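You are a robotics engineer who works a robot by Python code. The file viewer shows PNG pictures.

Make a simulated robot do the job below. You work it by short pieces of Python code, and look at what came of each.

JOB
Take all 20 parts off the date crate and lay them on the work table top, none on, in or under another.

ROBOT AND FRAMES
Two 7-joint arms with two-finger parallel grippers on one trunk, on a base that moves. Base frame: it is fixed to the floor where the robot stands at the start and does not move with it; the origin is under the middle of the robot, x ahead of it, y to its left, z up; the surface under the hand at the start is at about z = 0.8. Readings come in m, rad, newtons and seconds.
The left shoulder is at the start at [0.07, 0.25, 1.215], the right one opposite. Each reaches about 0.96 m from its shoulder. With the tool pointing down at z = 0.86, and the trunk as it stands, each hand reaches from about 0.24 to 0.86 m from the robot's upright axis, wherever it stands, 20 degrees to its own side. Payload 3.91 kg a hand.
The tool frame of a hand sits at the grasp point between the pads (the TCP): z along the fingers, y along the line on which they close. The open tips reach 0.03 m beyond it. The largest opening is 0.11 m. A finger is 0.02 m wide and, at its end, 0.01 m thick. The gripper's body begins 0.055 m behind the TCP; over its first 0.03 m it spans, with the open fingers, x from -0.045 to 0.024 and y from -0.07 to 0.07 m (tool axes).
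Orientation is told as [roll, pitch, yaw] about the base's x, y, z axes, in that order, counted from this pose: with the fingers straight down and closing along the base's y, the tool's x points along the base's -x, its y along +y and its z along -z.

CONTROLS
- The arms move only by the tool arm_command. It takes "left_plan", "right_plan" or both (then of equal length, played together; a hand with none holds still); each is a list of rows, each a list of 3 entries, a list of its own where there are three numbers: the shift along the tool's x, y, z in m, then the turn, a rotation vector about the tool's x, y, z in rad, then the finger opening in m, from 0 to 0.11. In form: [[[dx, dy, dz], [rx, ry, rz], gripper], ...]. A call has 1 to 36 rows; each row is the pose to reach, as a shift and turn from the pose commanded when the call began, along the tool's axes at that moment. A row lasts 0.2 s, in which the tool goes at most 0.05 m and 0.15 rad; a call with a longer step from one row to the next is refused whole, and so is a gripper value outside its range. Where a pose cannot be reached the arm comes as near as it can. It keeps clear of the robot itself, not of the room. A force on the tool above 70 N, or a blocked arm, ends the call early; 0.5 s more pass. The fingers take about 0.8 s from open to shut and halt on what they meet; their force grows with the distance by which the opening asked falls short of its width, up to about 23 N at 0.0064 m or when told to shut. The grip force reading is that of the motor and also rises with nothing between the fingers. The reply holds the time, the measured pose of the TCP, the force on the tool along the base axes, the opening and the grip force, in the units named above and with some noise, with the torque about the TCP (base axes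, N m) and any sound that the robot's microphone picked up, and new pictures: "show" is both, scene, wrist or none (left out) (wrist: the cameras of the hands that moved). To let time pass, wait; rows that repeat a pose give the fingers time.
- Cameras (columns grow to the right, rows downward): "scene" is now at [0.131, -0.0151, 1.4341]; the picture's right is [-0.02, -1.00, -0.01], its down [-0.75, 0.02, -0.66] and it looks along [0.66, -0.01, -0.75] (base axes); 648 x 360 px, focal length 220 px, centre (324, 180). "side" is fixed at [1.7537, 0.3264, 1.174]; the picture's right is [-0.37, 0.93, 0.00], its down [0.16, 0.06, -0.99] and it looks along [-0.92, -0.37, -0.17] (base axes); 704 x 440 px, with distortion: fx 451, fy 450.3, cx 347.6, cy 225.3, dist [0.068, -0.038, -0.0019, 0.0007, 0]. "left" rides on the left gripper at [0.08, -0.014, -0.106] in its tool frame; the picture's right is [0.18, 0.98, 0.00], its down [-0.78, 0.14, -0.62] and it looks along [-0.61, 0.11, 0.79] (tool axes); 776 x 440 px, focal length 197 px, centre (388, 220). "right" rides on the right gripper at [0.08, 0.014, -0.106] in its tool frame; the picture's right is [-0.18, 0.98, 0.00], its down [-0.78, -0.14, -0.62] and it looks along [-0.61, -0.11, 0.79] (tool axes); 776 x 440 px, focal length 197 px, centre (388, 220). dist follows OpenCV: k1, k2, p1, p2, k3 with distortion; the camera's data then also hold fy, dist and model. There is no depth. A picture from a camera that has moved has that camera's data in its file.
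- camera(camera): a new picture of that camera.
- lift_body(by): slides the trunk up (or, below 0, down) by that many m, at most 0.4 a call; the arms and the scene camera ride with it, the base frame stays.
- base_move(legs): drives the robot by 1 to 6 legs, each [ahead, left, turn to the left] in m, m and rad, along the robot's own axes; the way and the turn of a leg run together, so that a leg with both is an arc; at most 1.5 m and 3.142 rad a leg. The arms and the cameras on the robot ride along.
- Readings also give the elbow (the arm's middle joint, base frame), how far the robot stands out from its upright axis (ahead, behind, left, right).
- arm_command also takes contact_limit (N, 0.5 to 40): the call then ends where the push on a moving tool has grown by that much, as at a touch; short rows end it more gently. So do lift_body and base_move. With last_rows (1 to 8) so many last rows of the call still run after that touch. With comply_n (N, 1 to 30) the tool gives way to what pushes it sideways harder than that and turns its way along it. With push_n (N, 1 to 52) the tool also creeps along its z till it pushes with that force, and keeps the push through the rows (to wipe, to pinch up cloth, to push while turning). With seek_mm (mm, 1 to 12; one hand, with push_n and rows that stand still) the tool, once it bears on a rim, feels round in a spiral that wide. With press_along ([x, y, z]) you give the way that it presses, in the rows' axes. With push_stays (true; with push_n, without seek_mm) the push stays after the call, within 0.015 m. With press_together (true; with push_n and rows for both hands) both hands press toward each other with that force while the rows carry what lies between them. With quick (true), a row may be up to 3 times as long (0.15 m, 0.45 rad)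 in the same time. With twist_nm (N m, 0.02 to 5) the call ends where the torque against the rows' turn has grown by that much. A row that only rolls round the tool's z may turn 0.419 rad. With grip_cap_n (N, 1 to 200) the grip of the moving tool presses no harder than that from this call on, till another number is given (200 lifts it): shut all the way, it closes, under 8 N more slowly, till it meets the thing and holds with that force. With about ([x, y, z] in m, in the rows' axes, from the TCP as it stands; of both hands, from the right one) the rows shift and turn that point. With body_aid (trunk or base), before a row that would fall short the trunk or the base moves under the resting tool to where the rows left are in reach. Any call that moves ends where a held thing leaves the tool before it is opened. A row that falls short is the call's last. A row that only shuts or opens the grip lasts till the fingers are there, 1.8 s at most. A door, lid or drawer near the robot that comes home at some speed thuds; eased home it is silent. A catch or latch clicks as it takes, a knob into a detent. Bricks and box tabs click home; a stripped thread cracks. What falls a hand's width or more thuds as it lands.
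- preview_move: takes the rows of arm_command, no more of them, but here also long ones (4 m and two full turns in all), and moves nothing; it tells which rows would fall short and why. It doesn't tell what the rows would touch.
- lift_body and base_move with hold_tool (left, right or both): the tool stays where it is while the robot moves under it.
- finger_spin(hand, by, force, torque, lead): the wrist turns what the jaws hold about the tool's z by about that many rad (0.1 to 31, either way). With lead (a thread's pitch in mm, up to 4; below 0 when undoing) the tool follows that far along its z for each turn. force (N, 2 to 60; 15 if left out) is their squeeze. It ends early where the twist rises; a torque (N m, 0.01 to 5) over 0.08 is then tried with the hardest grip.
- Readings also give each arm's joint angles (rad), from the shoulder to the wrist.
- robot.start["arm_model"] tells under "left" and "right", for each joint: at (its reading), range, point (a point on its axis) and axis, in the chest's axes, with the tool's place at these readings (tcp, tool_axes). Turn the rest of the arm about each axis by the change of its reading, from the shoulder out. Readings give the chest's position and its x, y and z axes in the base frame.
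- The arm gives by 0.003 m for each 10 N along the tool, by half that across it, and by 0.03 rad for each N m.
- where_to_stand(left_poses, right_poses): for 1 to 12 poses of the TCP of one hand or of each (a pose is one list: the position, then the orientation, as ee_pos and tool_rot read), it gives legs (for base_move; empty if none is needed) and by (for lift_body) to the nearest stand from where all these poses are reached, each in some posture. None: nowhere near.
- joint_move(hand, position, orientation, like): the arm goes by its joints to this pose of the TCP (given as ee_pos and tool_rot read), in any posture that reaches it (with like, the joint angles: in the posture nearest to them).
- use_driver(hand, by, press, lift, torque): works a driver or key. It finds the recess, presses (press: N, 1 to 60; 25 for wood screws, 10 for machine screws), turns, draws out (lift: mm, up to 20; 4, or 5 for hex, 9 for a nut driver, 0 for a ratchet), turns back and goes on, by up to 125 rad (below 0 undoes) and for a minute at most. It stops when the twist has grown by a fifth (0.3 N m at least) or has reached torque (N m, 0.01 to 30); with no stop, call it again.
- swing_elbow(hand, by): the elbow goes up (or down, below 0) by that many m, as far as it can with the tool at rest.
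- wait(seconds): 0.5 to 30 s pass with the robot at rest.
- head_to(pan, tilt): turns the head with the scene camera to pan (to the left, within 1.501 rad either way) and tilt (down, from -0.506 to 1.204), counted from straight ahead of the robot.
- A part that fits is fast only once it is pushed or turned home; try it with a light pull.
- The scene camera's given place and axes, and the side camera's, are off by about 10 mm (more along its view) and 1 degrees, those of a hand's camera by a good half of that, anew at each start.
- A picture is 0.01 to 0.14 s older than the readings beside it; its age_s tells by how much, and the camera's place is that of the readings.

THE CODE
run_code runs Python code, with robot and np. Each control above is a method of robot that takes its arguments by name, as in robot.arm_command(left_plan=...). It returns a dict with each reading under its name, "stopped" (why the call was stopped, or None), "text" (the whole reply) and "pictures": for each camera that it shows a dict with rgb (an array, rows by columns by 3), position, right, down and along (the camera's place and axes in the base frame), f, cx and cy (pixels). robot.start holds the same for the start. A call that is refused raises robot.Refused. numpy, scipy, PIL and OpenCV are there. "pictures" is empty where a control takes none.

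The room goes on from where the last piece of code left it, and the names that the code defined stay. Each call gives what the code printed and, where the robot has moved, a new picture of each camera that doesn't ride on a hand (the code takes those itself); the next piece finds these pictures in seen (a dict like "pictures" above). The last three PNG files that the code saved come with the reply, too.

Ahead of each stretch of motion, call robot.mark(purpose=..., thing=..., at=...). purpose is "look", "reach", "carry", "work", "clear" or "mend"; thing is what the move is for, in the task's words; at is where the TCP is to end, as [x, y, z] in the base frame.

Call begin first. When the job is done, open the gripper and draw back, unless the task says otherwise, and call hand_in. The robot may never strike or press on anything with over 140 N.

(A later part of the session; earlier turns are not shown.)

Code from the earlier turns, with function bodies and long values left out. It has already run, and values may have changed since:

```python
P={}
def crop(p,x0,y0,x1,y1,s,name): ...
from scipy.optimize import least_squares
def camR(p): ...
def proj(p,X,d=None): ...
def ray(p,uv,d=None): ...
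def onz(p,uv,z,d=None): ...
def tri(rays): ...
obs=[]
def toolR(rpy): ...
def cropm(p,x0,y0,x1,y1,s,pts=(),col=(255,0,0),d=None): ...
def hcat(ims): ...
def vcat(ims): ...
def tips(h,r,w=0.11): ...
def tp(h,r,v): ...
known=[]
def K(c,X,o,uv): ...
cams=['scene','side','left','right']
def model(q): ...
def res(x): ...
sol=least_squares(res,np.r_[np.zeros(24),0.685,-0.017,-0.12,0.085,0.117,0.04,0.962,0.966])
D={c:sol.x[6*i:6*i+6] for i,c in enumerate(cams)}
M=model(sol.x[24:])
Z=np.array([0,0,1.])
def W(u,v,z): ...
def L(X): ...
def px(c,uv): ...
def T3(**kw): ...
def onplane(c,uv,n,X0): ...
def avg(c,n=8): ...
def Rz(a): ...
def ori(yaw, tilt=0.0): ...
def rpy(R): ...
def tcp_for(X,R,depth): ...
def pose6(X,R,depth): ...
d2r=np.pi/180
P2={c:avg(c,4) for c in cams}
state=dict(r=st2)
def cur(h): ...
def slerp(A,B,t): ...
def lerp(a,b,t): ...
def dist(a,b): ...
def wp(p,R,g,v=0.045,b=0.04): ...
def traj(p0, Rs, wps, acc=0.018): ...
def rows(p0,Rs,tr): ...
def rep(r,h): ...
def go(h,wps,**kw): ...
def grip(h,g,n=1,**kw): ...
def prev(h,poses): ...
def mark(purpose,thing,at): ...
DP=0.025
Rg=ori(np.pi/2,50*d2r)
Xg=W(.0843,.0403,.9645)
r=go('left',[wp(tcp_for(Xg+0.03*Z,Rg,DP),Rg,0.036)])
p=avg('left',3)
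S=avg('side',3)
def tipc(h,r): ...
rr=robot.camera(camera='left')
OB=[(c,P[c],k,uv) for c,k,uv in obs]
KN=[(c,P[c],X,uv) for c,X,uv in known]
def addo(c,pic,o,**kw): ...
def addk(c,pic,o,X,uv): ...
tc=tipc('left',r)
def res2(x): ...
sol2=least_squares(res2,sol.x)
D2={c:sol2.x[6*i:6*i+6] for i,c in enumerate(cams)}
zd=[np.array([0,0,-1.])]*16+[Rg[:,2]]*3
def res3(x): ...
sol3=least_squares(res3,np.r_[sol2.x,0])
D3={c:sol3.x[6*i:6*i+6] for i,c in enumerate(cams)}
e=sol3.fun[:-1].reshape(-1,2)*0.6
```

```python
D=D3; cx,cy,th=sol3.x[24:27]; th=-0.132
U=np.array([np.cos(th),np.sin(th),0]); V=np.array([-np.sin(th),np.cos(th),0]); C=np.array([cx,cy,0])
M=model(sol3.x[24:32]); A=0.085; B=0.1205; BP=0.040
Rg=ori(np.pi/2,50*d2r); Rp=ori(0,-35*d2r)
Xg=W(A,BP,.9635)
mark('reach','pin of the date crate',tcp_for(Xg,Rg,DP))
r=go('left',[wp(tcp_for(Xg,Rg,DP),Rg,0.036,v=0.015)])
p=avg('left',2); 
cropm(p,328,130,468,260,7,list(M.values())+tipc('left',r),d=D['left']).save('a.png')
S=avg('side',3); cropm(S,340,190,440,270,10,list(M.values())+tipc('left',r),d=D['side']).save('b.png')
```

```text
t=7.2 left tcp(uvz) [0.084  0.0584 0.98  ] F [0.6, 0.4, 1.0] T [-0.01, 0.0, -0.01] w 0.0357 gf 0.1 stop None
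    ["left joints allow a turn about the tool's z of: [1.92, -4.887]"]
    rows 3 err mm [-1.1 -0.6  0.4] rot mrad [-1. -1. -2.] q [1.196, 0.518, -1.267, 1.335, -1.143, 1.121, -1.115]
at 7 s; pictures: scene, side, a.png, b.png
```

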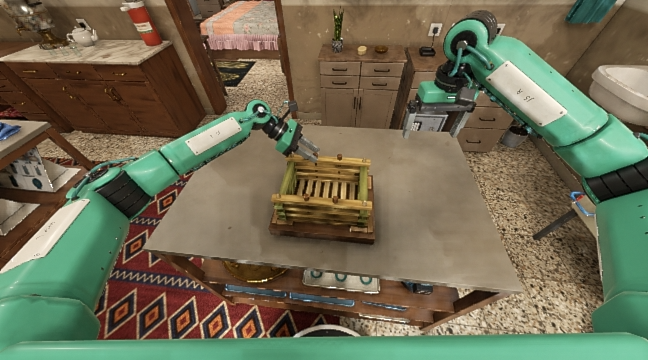

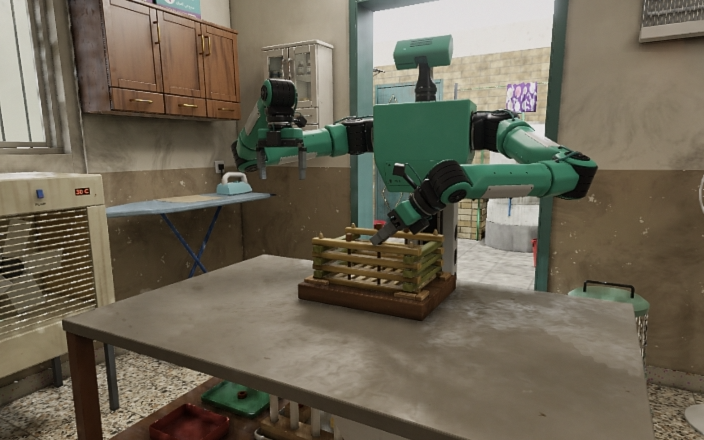

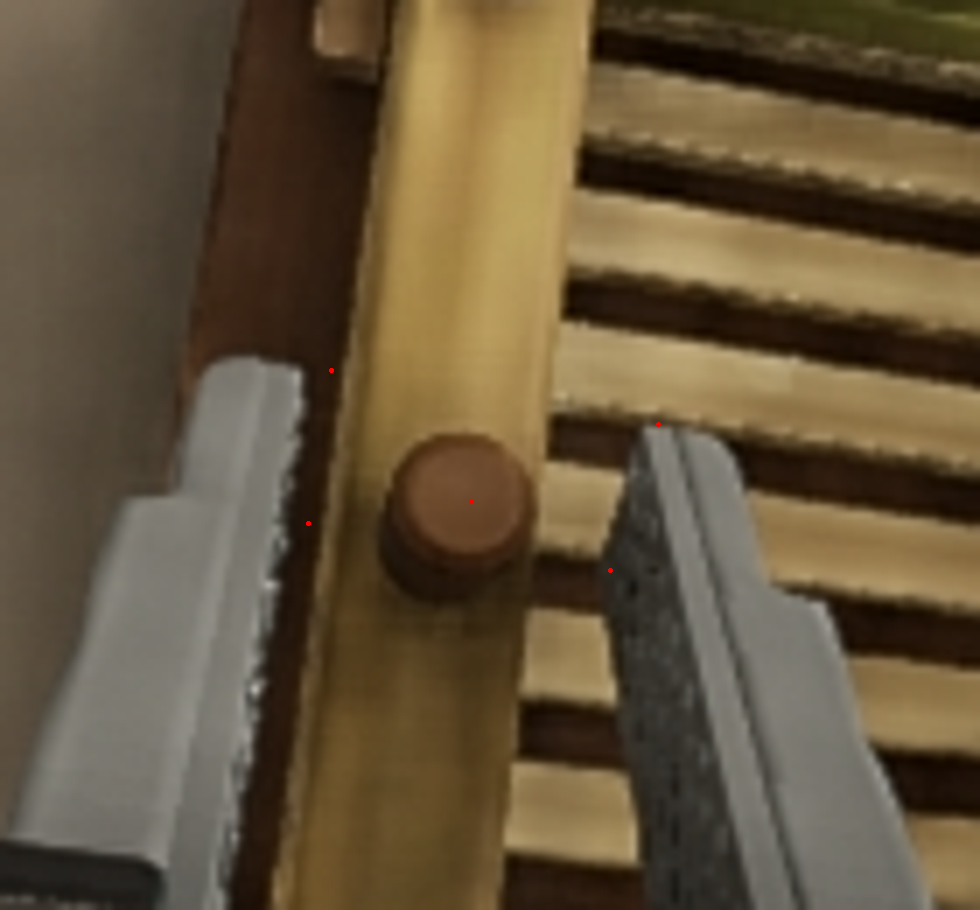

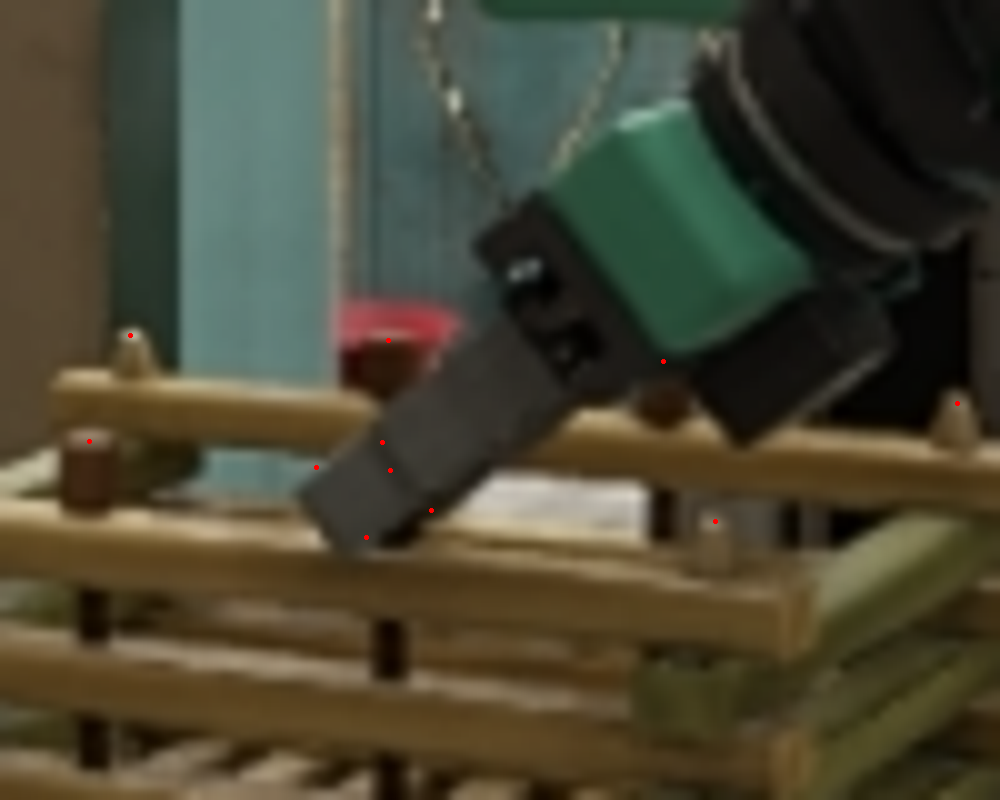

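```python
r=grip('left',0.0)
pg,Rc=cur('left')
mark('work','pin of the date crate',pg+0.14*Z)
F=np.array(r['left_ft_force'])
if np.linalg.norm(F[:2])<6:
    r=go('left',[wp(pg+0.02*Z,Rc,0.0,v=0.005)],contact_limit=30)
S=avg('side',3); cropm(S,290,170,470,330,6).save('b.png')
p=avg('left',2); cropm(p,288,60,488,260,4).save('a.png')
```

```text
t=7.7 left tcp(uvz) [0.0836 0.06   0.9801] F [-0.4, -0.1, 0.7] T [0.01, 0.03, 0.02] w 0.0147 gf 23.6 stop None
    ["left joints allow a turn about the tool's z of: [1.92, -4.887]"]
t=9.2 left tcp(uvz) [0.0843 0.0589 0.9985] F [-0.2, 0.6, -6.0] T [0.09, -0.38, -0.01] w 0.0149 gf 23.2 stop None
    ["left joints allow a turn about the tool's z of: [1.92, -4.887]"]
    rows 5 err mm [ 0.6 -1.2 -1.6] rot mrad [  5. -14.   3.] q [1.22, 0.525, -1.26, 1.356, -1.147, 1.127, -1.082]
at 9 s; pictures: scene, side, b.png, a.png
```

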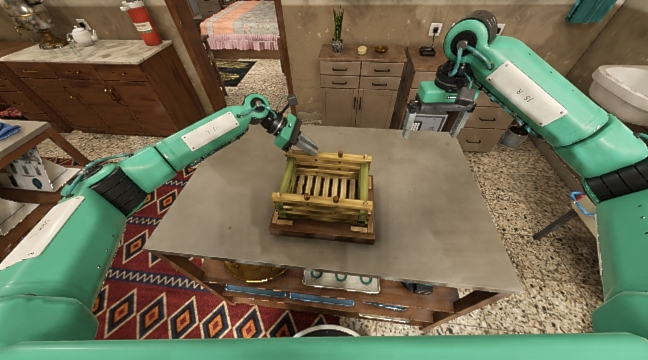

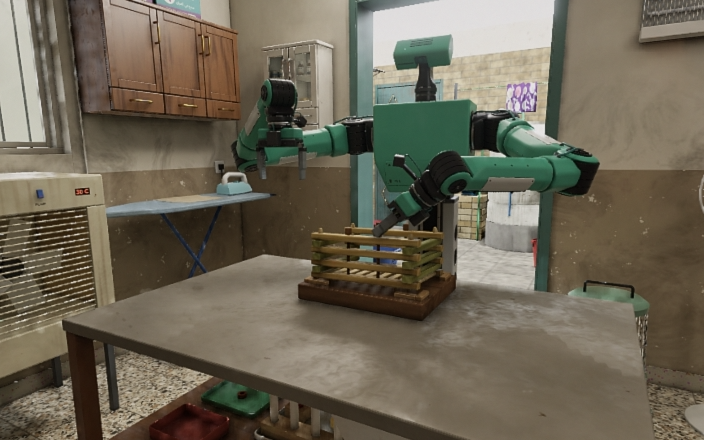

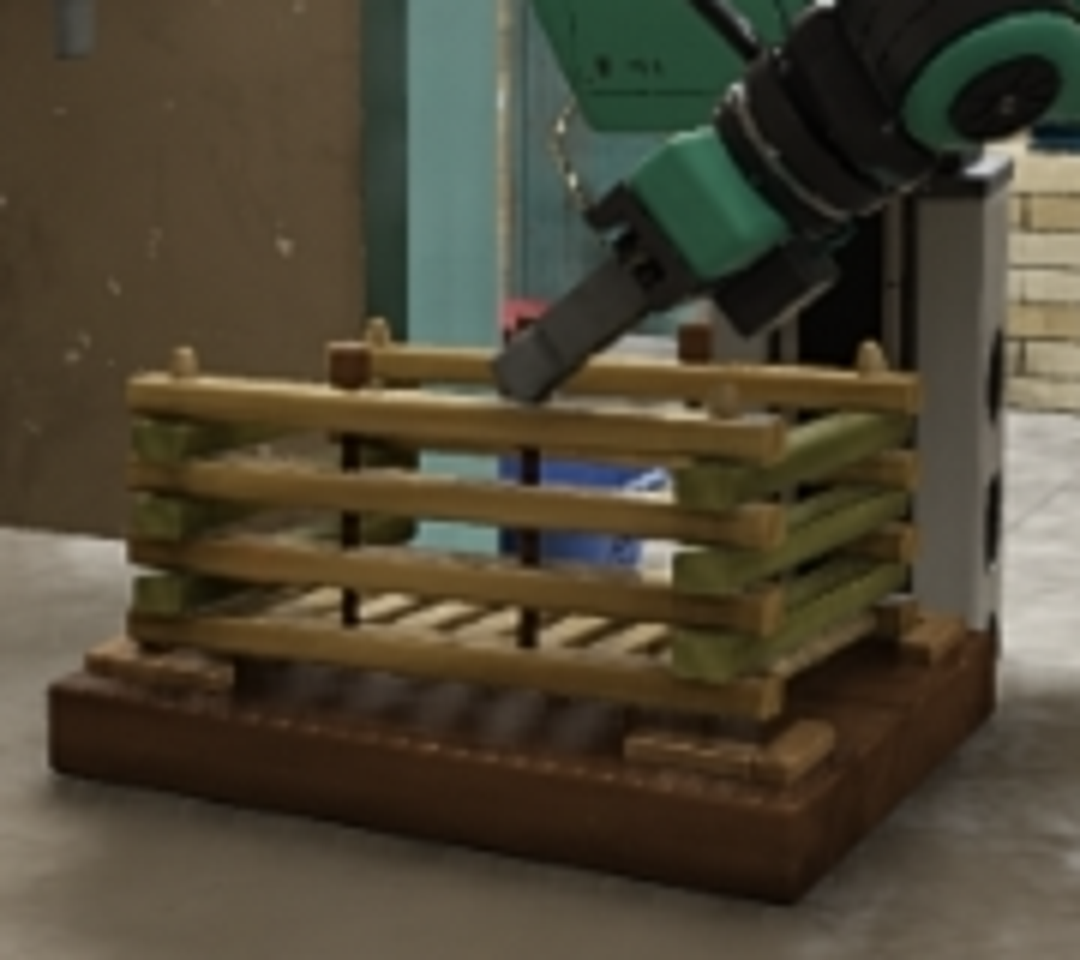

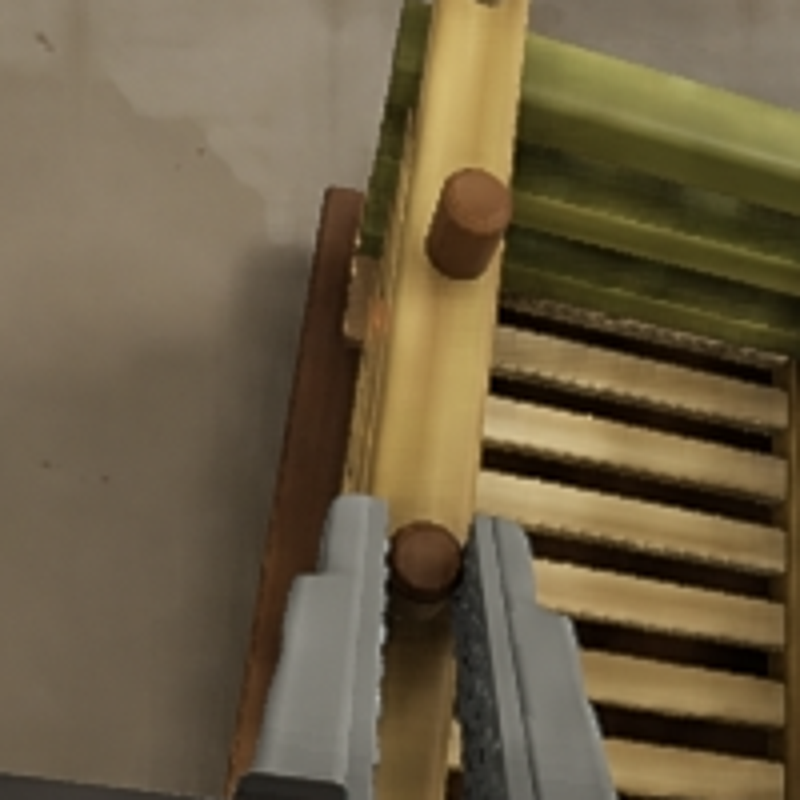

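```python
mark('mend','date crate',pg)
p1,R1=cur('left')
r=robot.arm_command(left_plan=[[[float(a) for a in Rg.T@(-Z*d)],[0,0,0],0.0] for d in (0.004,0.008,0.012,0.015,0.018,0.020)],contact_limit=14); state['r']=r; rep(r,'left')
S=avg('side',3); cropm(S,290,170,470,330,6,list(M.values()),d=D['side']).save('b.png')
p=avg('scene',3); cropm(p,250,140,400,270,7,list(M.values()),d=D['scene']).save('a.png')
```

```text
t=11.3 left tcp(uvz) [0.0849 0.0586 0.9882] F [1.5, 0.3, -0.6] T [-0.08, -0.17, 0.0] w 0.0146 gf 23.2 stop stopped in row 6 (left hand): the force on the tool changed by as much as was asked; the commanded pose now lies on the row's line, as far along as the tool got
    ["left joints allow a turn about the tool's z of: [1.92, -4.887]", "stopped in row 6 (left hand): the force on the tool changed by as much as was asked; the commanded pose now lies on the row's line, as far along as the tool got"]
at 11 s; pictures: scene, side, b.png, a.png
```

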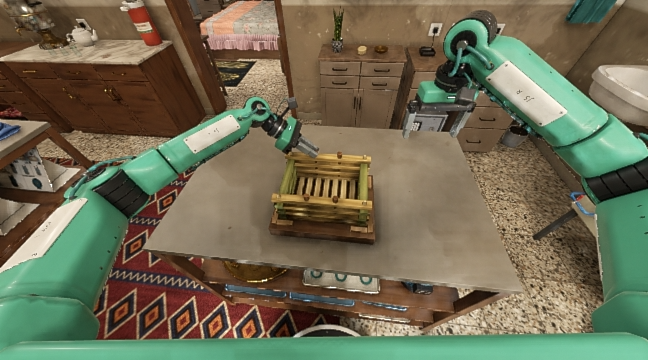

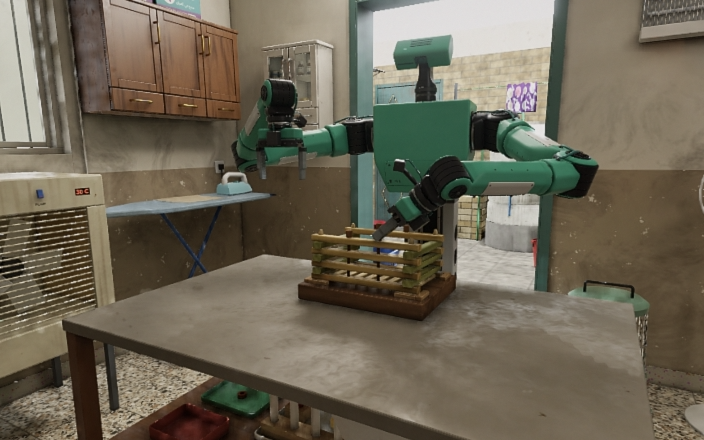

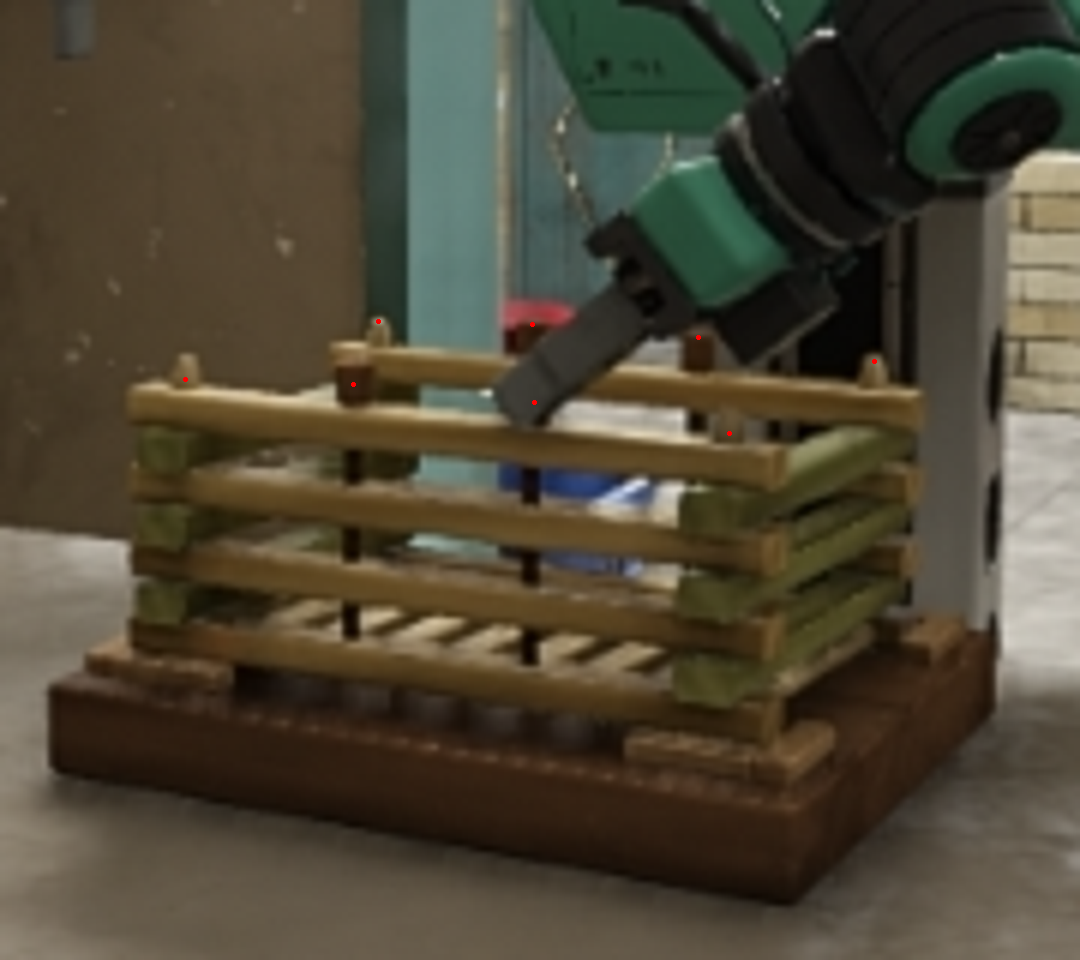

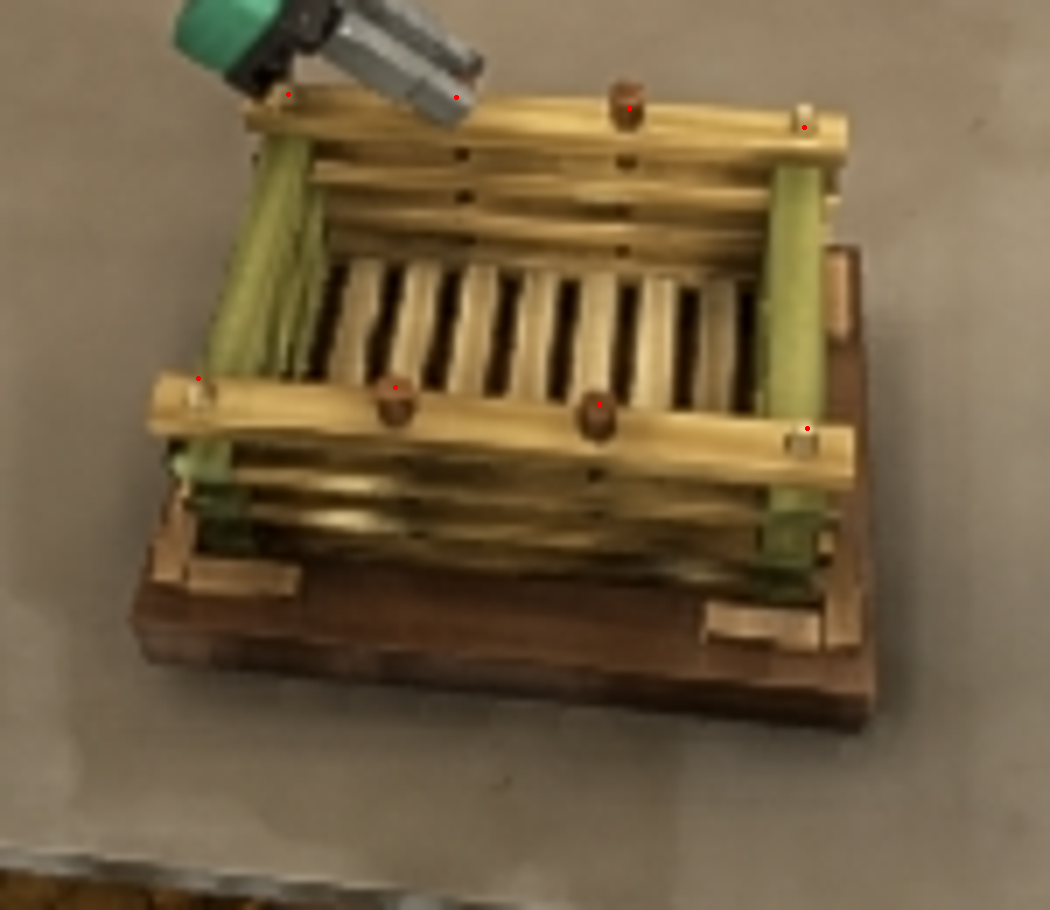

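```python
def rel(h,ds,g,**kw):
    p0,Rs=cur(h)
    r=robot.arm_command(**{h+'_plan':[[[float(a) for a in Rs.T@(d[0]*U+d[1]*V+d[2]*Z)],[0,0,0],g] for d in ds]},**kw); state['r']=r; rep(r,h); return r
def rep(r,h):
    p=np.array(r[h+'_ee_pos']); F=np.array(r[h+'_ft_force']); T=np.array(r[h+'_torque'])
    print(f"t={r['time_s']} {h} tcp(uvz)",L(p),'F(uvz)',np.round([F@U,F@V,F[2]],1),'T',np.round([T@U,T@V,T[2]],2),'w',r[h+'_grip_width'],'gf',r[h+'_grasp_force'])
    ex=[l for l in r['text'].split('\n') if not l.startswith(('time_s','left_','right_','trunk travel','robot x','stands out','chest','head pan','left joints allow','right joints allow'))]
    if ex: print('   ',ex)
mark('mend','date crate',pg)
r=rel('left',[(-.001,0,.002),(-.004,0,.002),(-.007,0,.002),(-.007,0,0),(-.006,0,-.002),(-.004,0,-.005),(-.002,0,-.007),(-.001,0,-.0085)],0.0,contact_limit=14)
S=avg('side',3); cropm(S,290,170,470,330,6,list(M.values()),d=D['side']).save('b.png')
p=avg('scene',3); cropm(p,250,140,400,270,7,list(M.values()),d=D['scene']).save('a.png')
```

```text
t=13.3 left tcp(uvz) [0.0815 0.0618 0.9847] F(uvz) [-0.5  5.4  8.9] T [-0.17  0.04 -0.06] w 0.0145 gf 22.4
at 13 s; pictures: scene, side, b.png, a.png
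```

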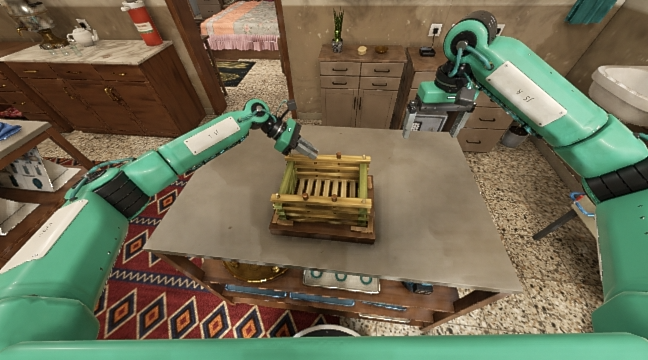

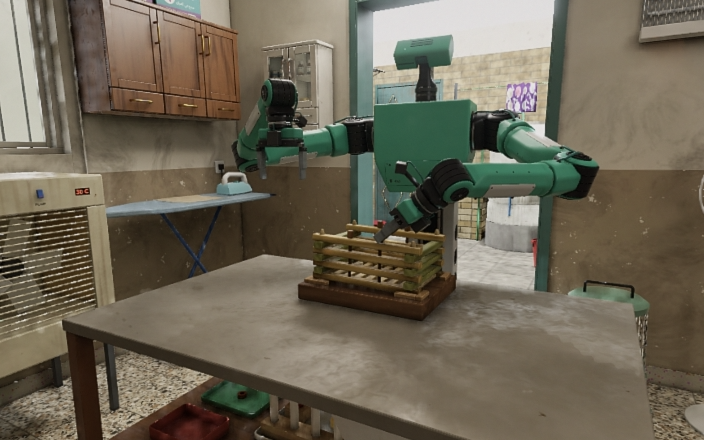

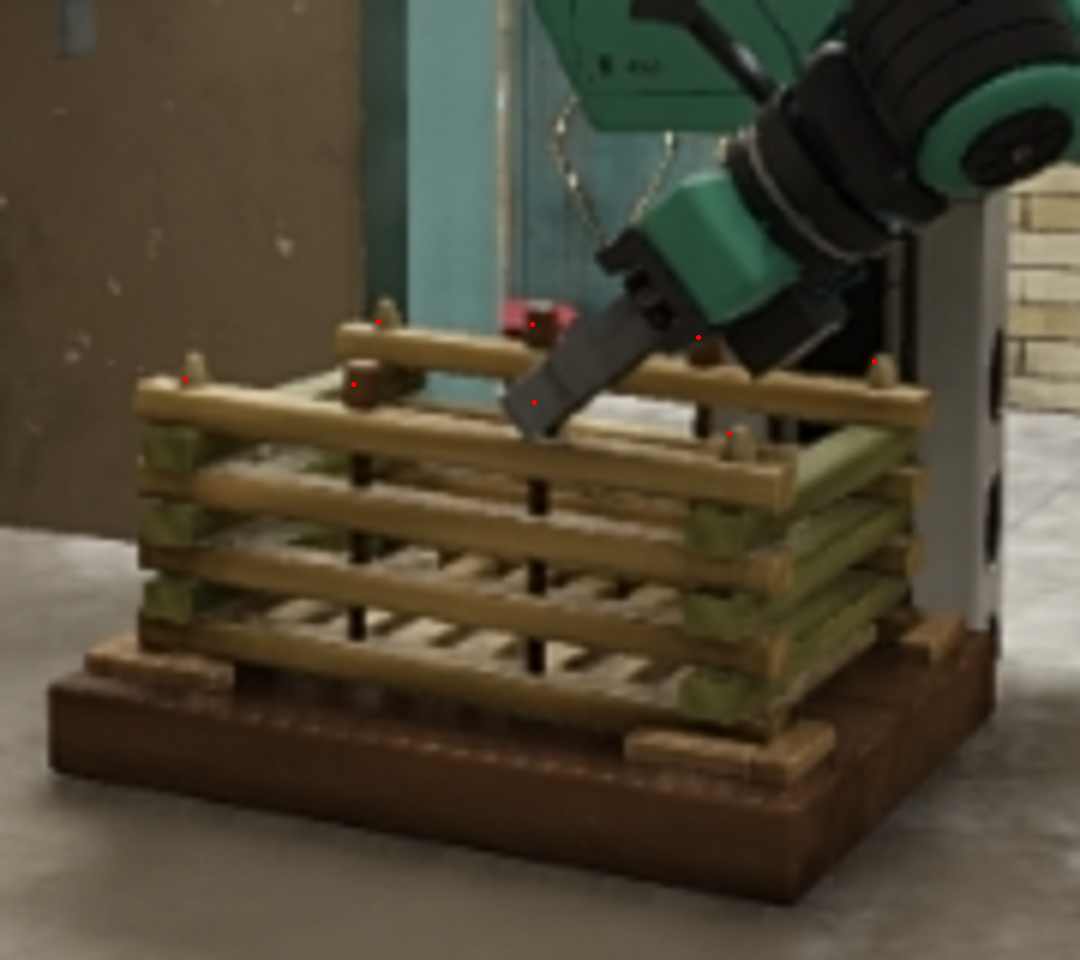

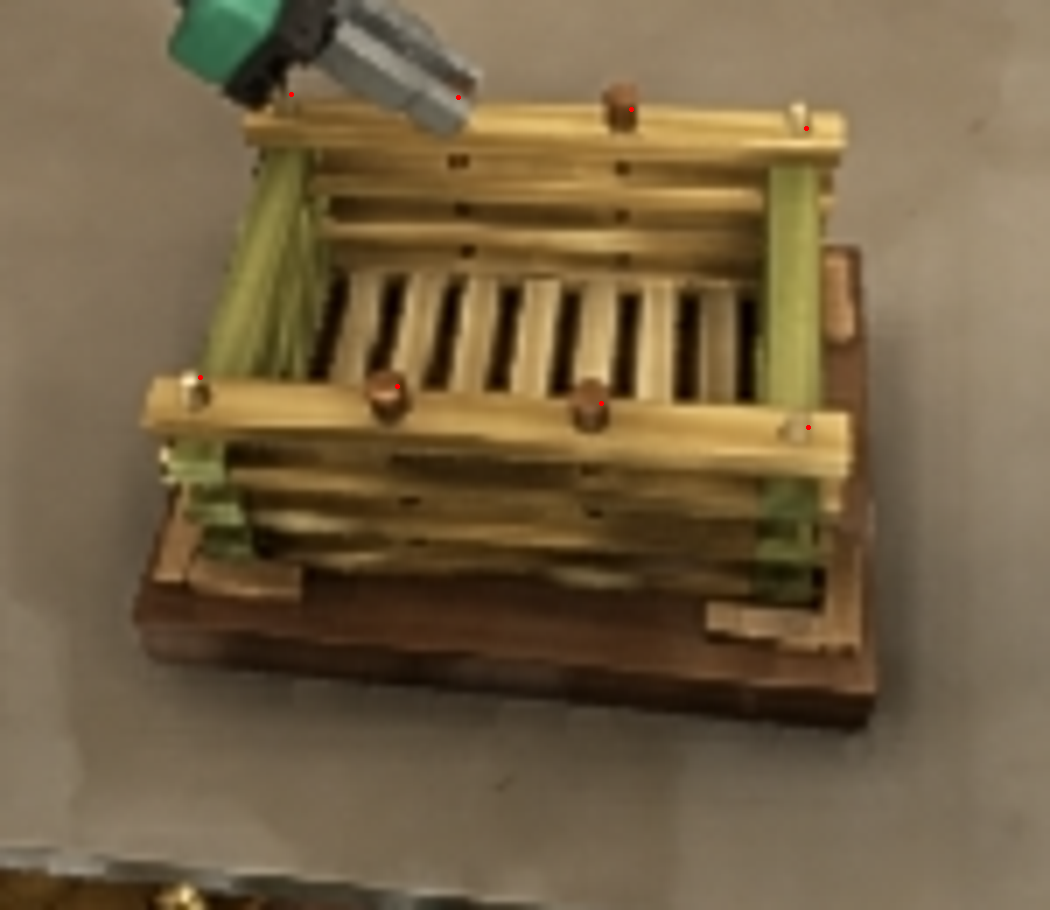

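```python
p=avg('right',5)
hcat([cropm(P2['right'],420,0,540,185,6),cropm(p,420,0,540,185,6,list(M.values()),d=D['right'])]).save('a.png')
S0=P2['side']; S=avg('side',6)
vcat([hcat([cropm(S0,298,262,348,296,14),cropm(S,298,262,348,296,14)]),hcat([cropm(S0,392,268,457,308,11),cropm(S,392,268,457,308,11)])]).save('b.png')
```

```text
at 13 s; pictures: a.png, b.png
```

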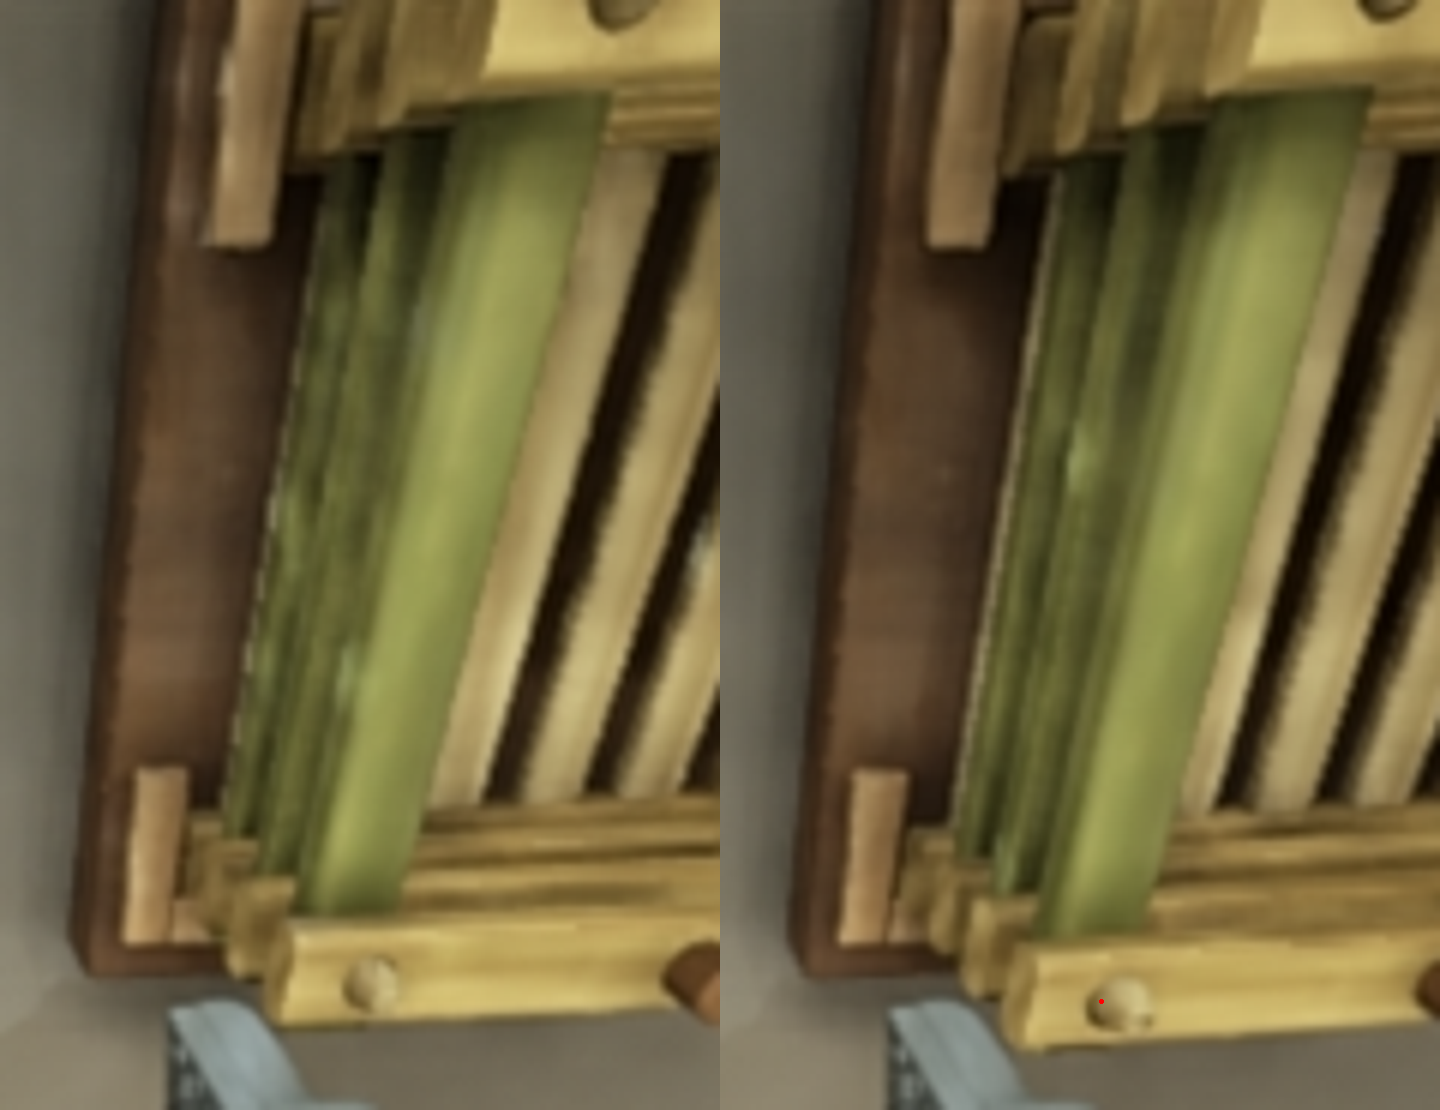

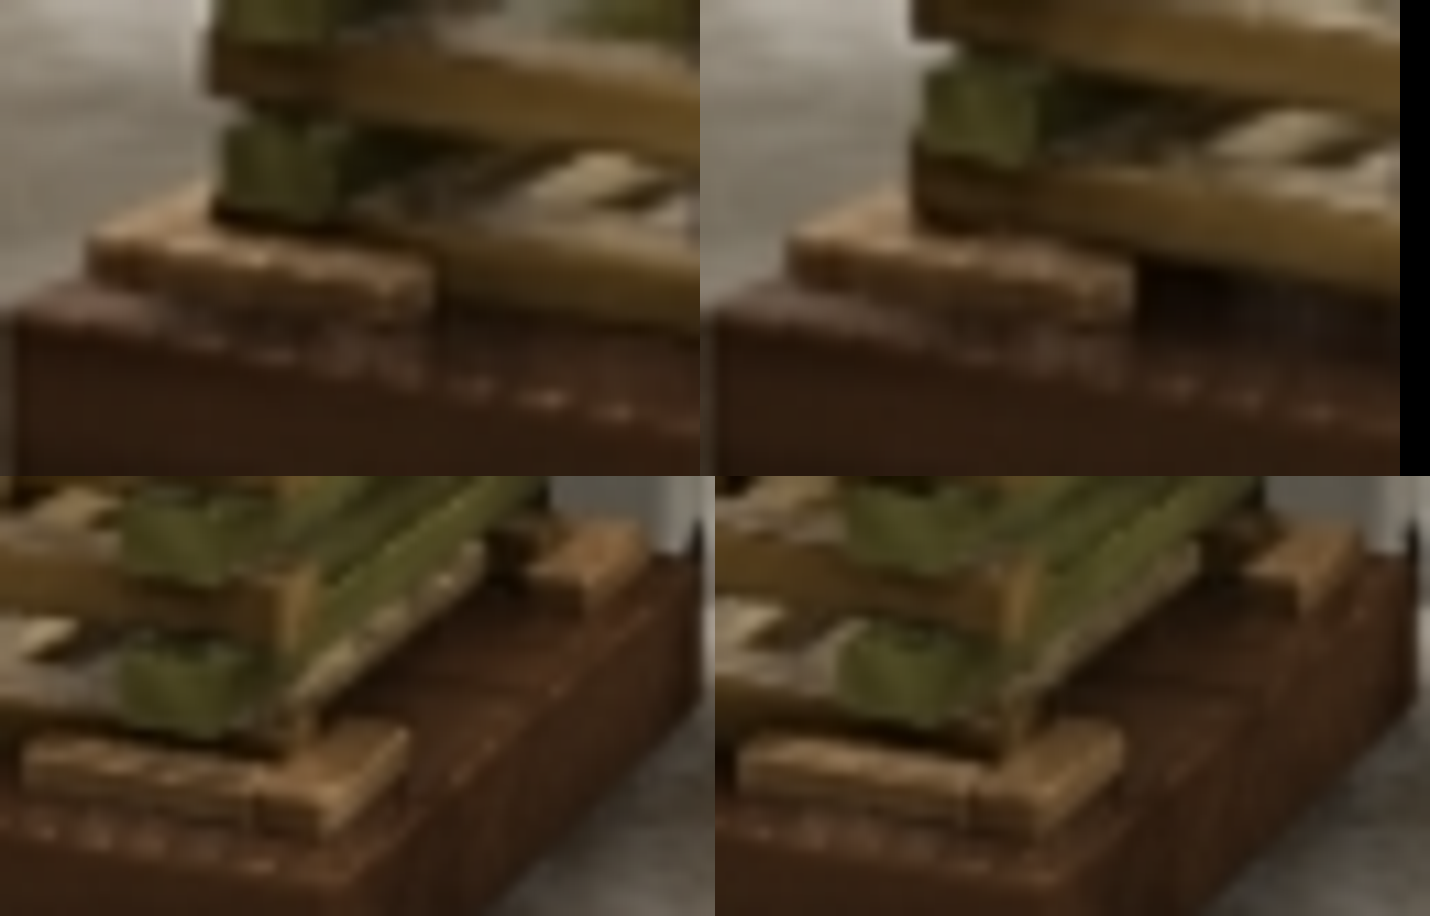

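```python
mark('mend','date crate',pg)
r=rel('left',[(-.001,.004,.003),(-.003,.007,.005),(-.003,.009,.005),(-.003,.008,.004)],0.0,contact_limit=18)
S=avg('side',3); cropm(S,290,170,470,330,6,list(M.values()),d=D['side']).save('b.png')
p=avg('right',5)
hcat([cropm(P2['right'],420,0,540,185,6),cropm(p,420,0,540,185,6,list(M.values()),d=D['right'])]).save('a.png')
```

```text
t=14.5 left tcp(uvz) [0.0801 0.063  0.9821] F(uvz) [ 3.3 -7.6 -2. ] T [-0.09 -0.16  0.07] w 0.0145 gf 22.9
at 14 s; pictures: scene, side, b.png, a.png
```

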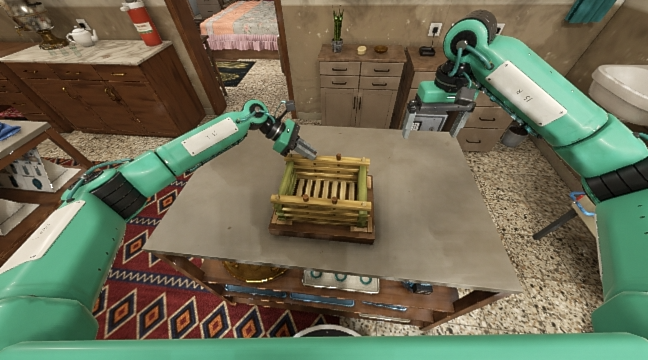

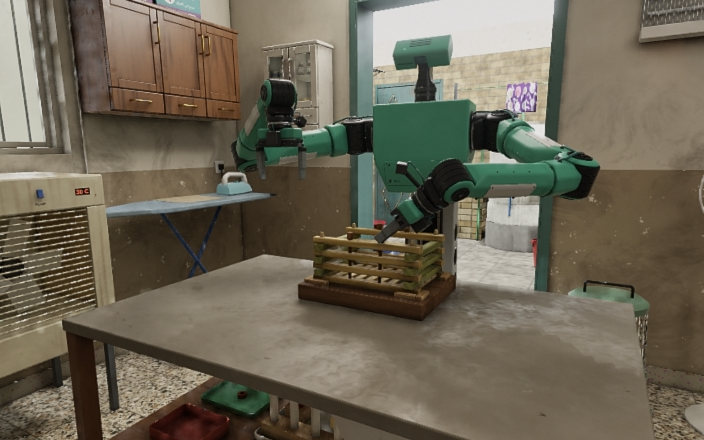

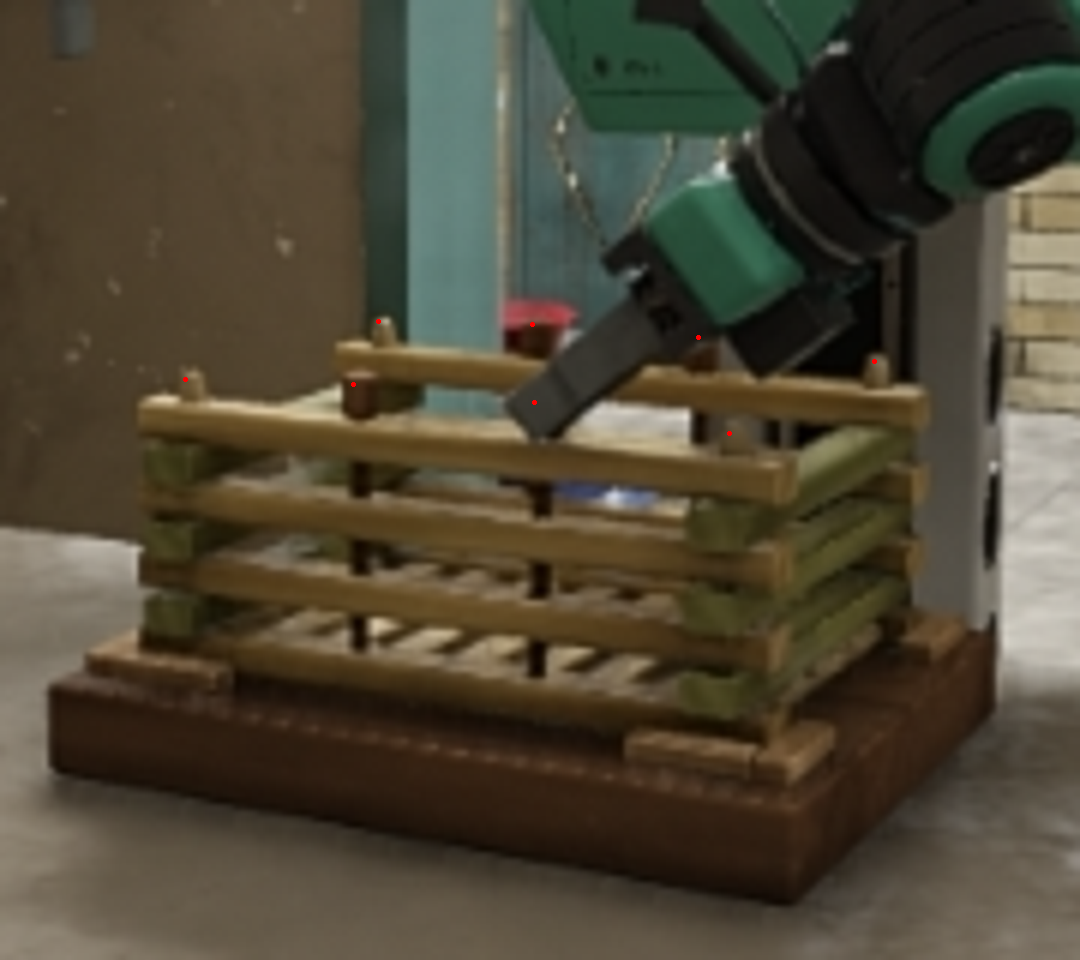

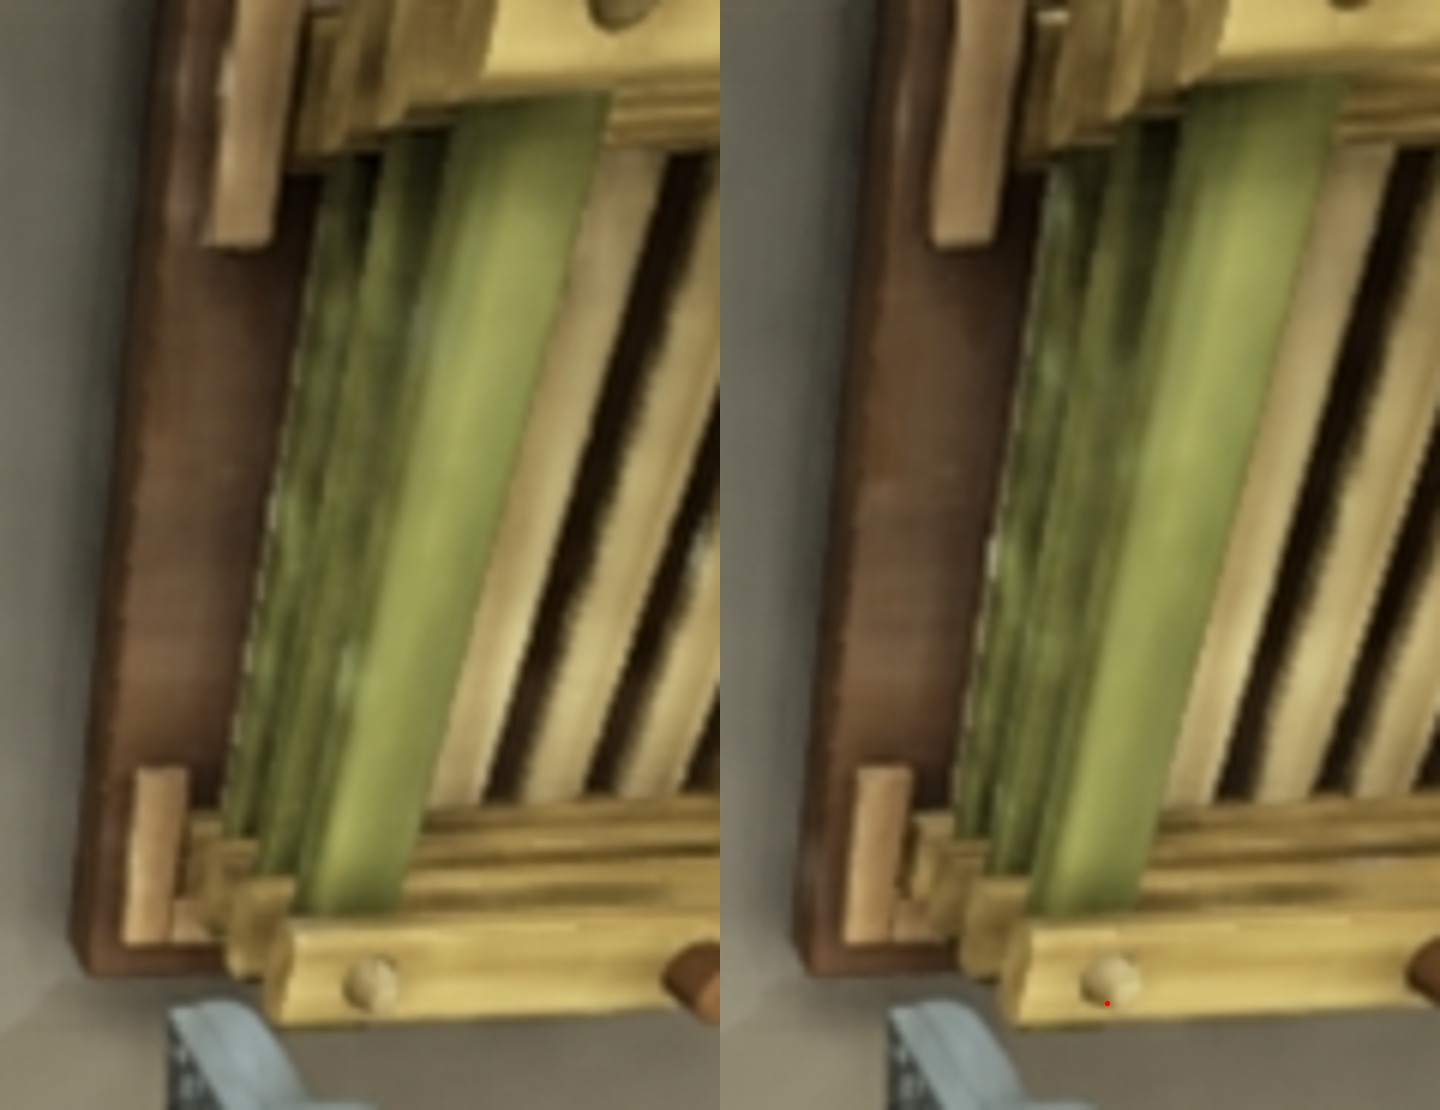

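```python
mark('mend','date crate',pg)
r=rel('left',[(.001,-.003,-.002),(.002,-.006,-.0035)],0.0)
def holdpose(s,u,v,z,tilt=45):
    R=ori(s*np.pi/2,tilt*d2r); return W(u,v,z)-0.03*R[:,2]+0.01*R[:,0],R
ph,Rh=holdpose(-1,A,-0.005,0.957)
prev('right',[(ph+0.05*Z-0.02*V,Rh),(ph,Rh)])
mark('reach','date crate',ph)
r=go('right',[wp(ph+0.05*Z-0.02*V,Rh,0.0),wp(ph,Rh,0.0,v=0.02)])
rep(r,'left')
S=avg('side',3); cropm(S,270,150,470,320,6,list(M.values()),d=D['side']).save('b.png')
p=avg('right',2); cropm(p,288,60,488,260,4,list(M.values())+tipc('right',r),d=D['right']).save('a.png')
```

```text
t=15.2 left tcp(uvz) [0.0817 0.0625 0.9795] F(uvz) [-0.3  0.4 -2.3] T [0.07 0.03 0.  ] w 0.0148 gf 22.6
every row is in reach
t=19.8 right tcp(uvz) [ 0.0844 -0.0187  0.9832] F(uvz) [-0.3 -0.3 -0.2] T [ 0.02 -0.02  0.  ] w 0.0001 gf 18.4
    rows 18 err mm [-0.5  0.6 -2.1] rot mrad [-4.  5. -2.] q [1.138, 0.536, -1.187, 1.525, -1.513, 1.047, -0.635]
t=19.8 left tcp(uvz) [0.082  0.061  0.9806] F(uvz) [ 0.7  0.9 -2.7] T [ 0.06 -0.04  0.02] w 0.0148 gf 22.0
at 20 s; pictures: scene, side, b.png, a.png
```

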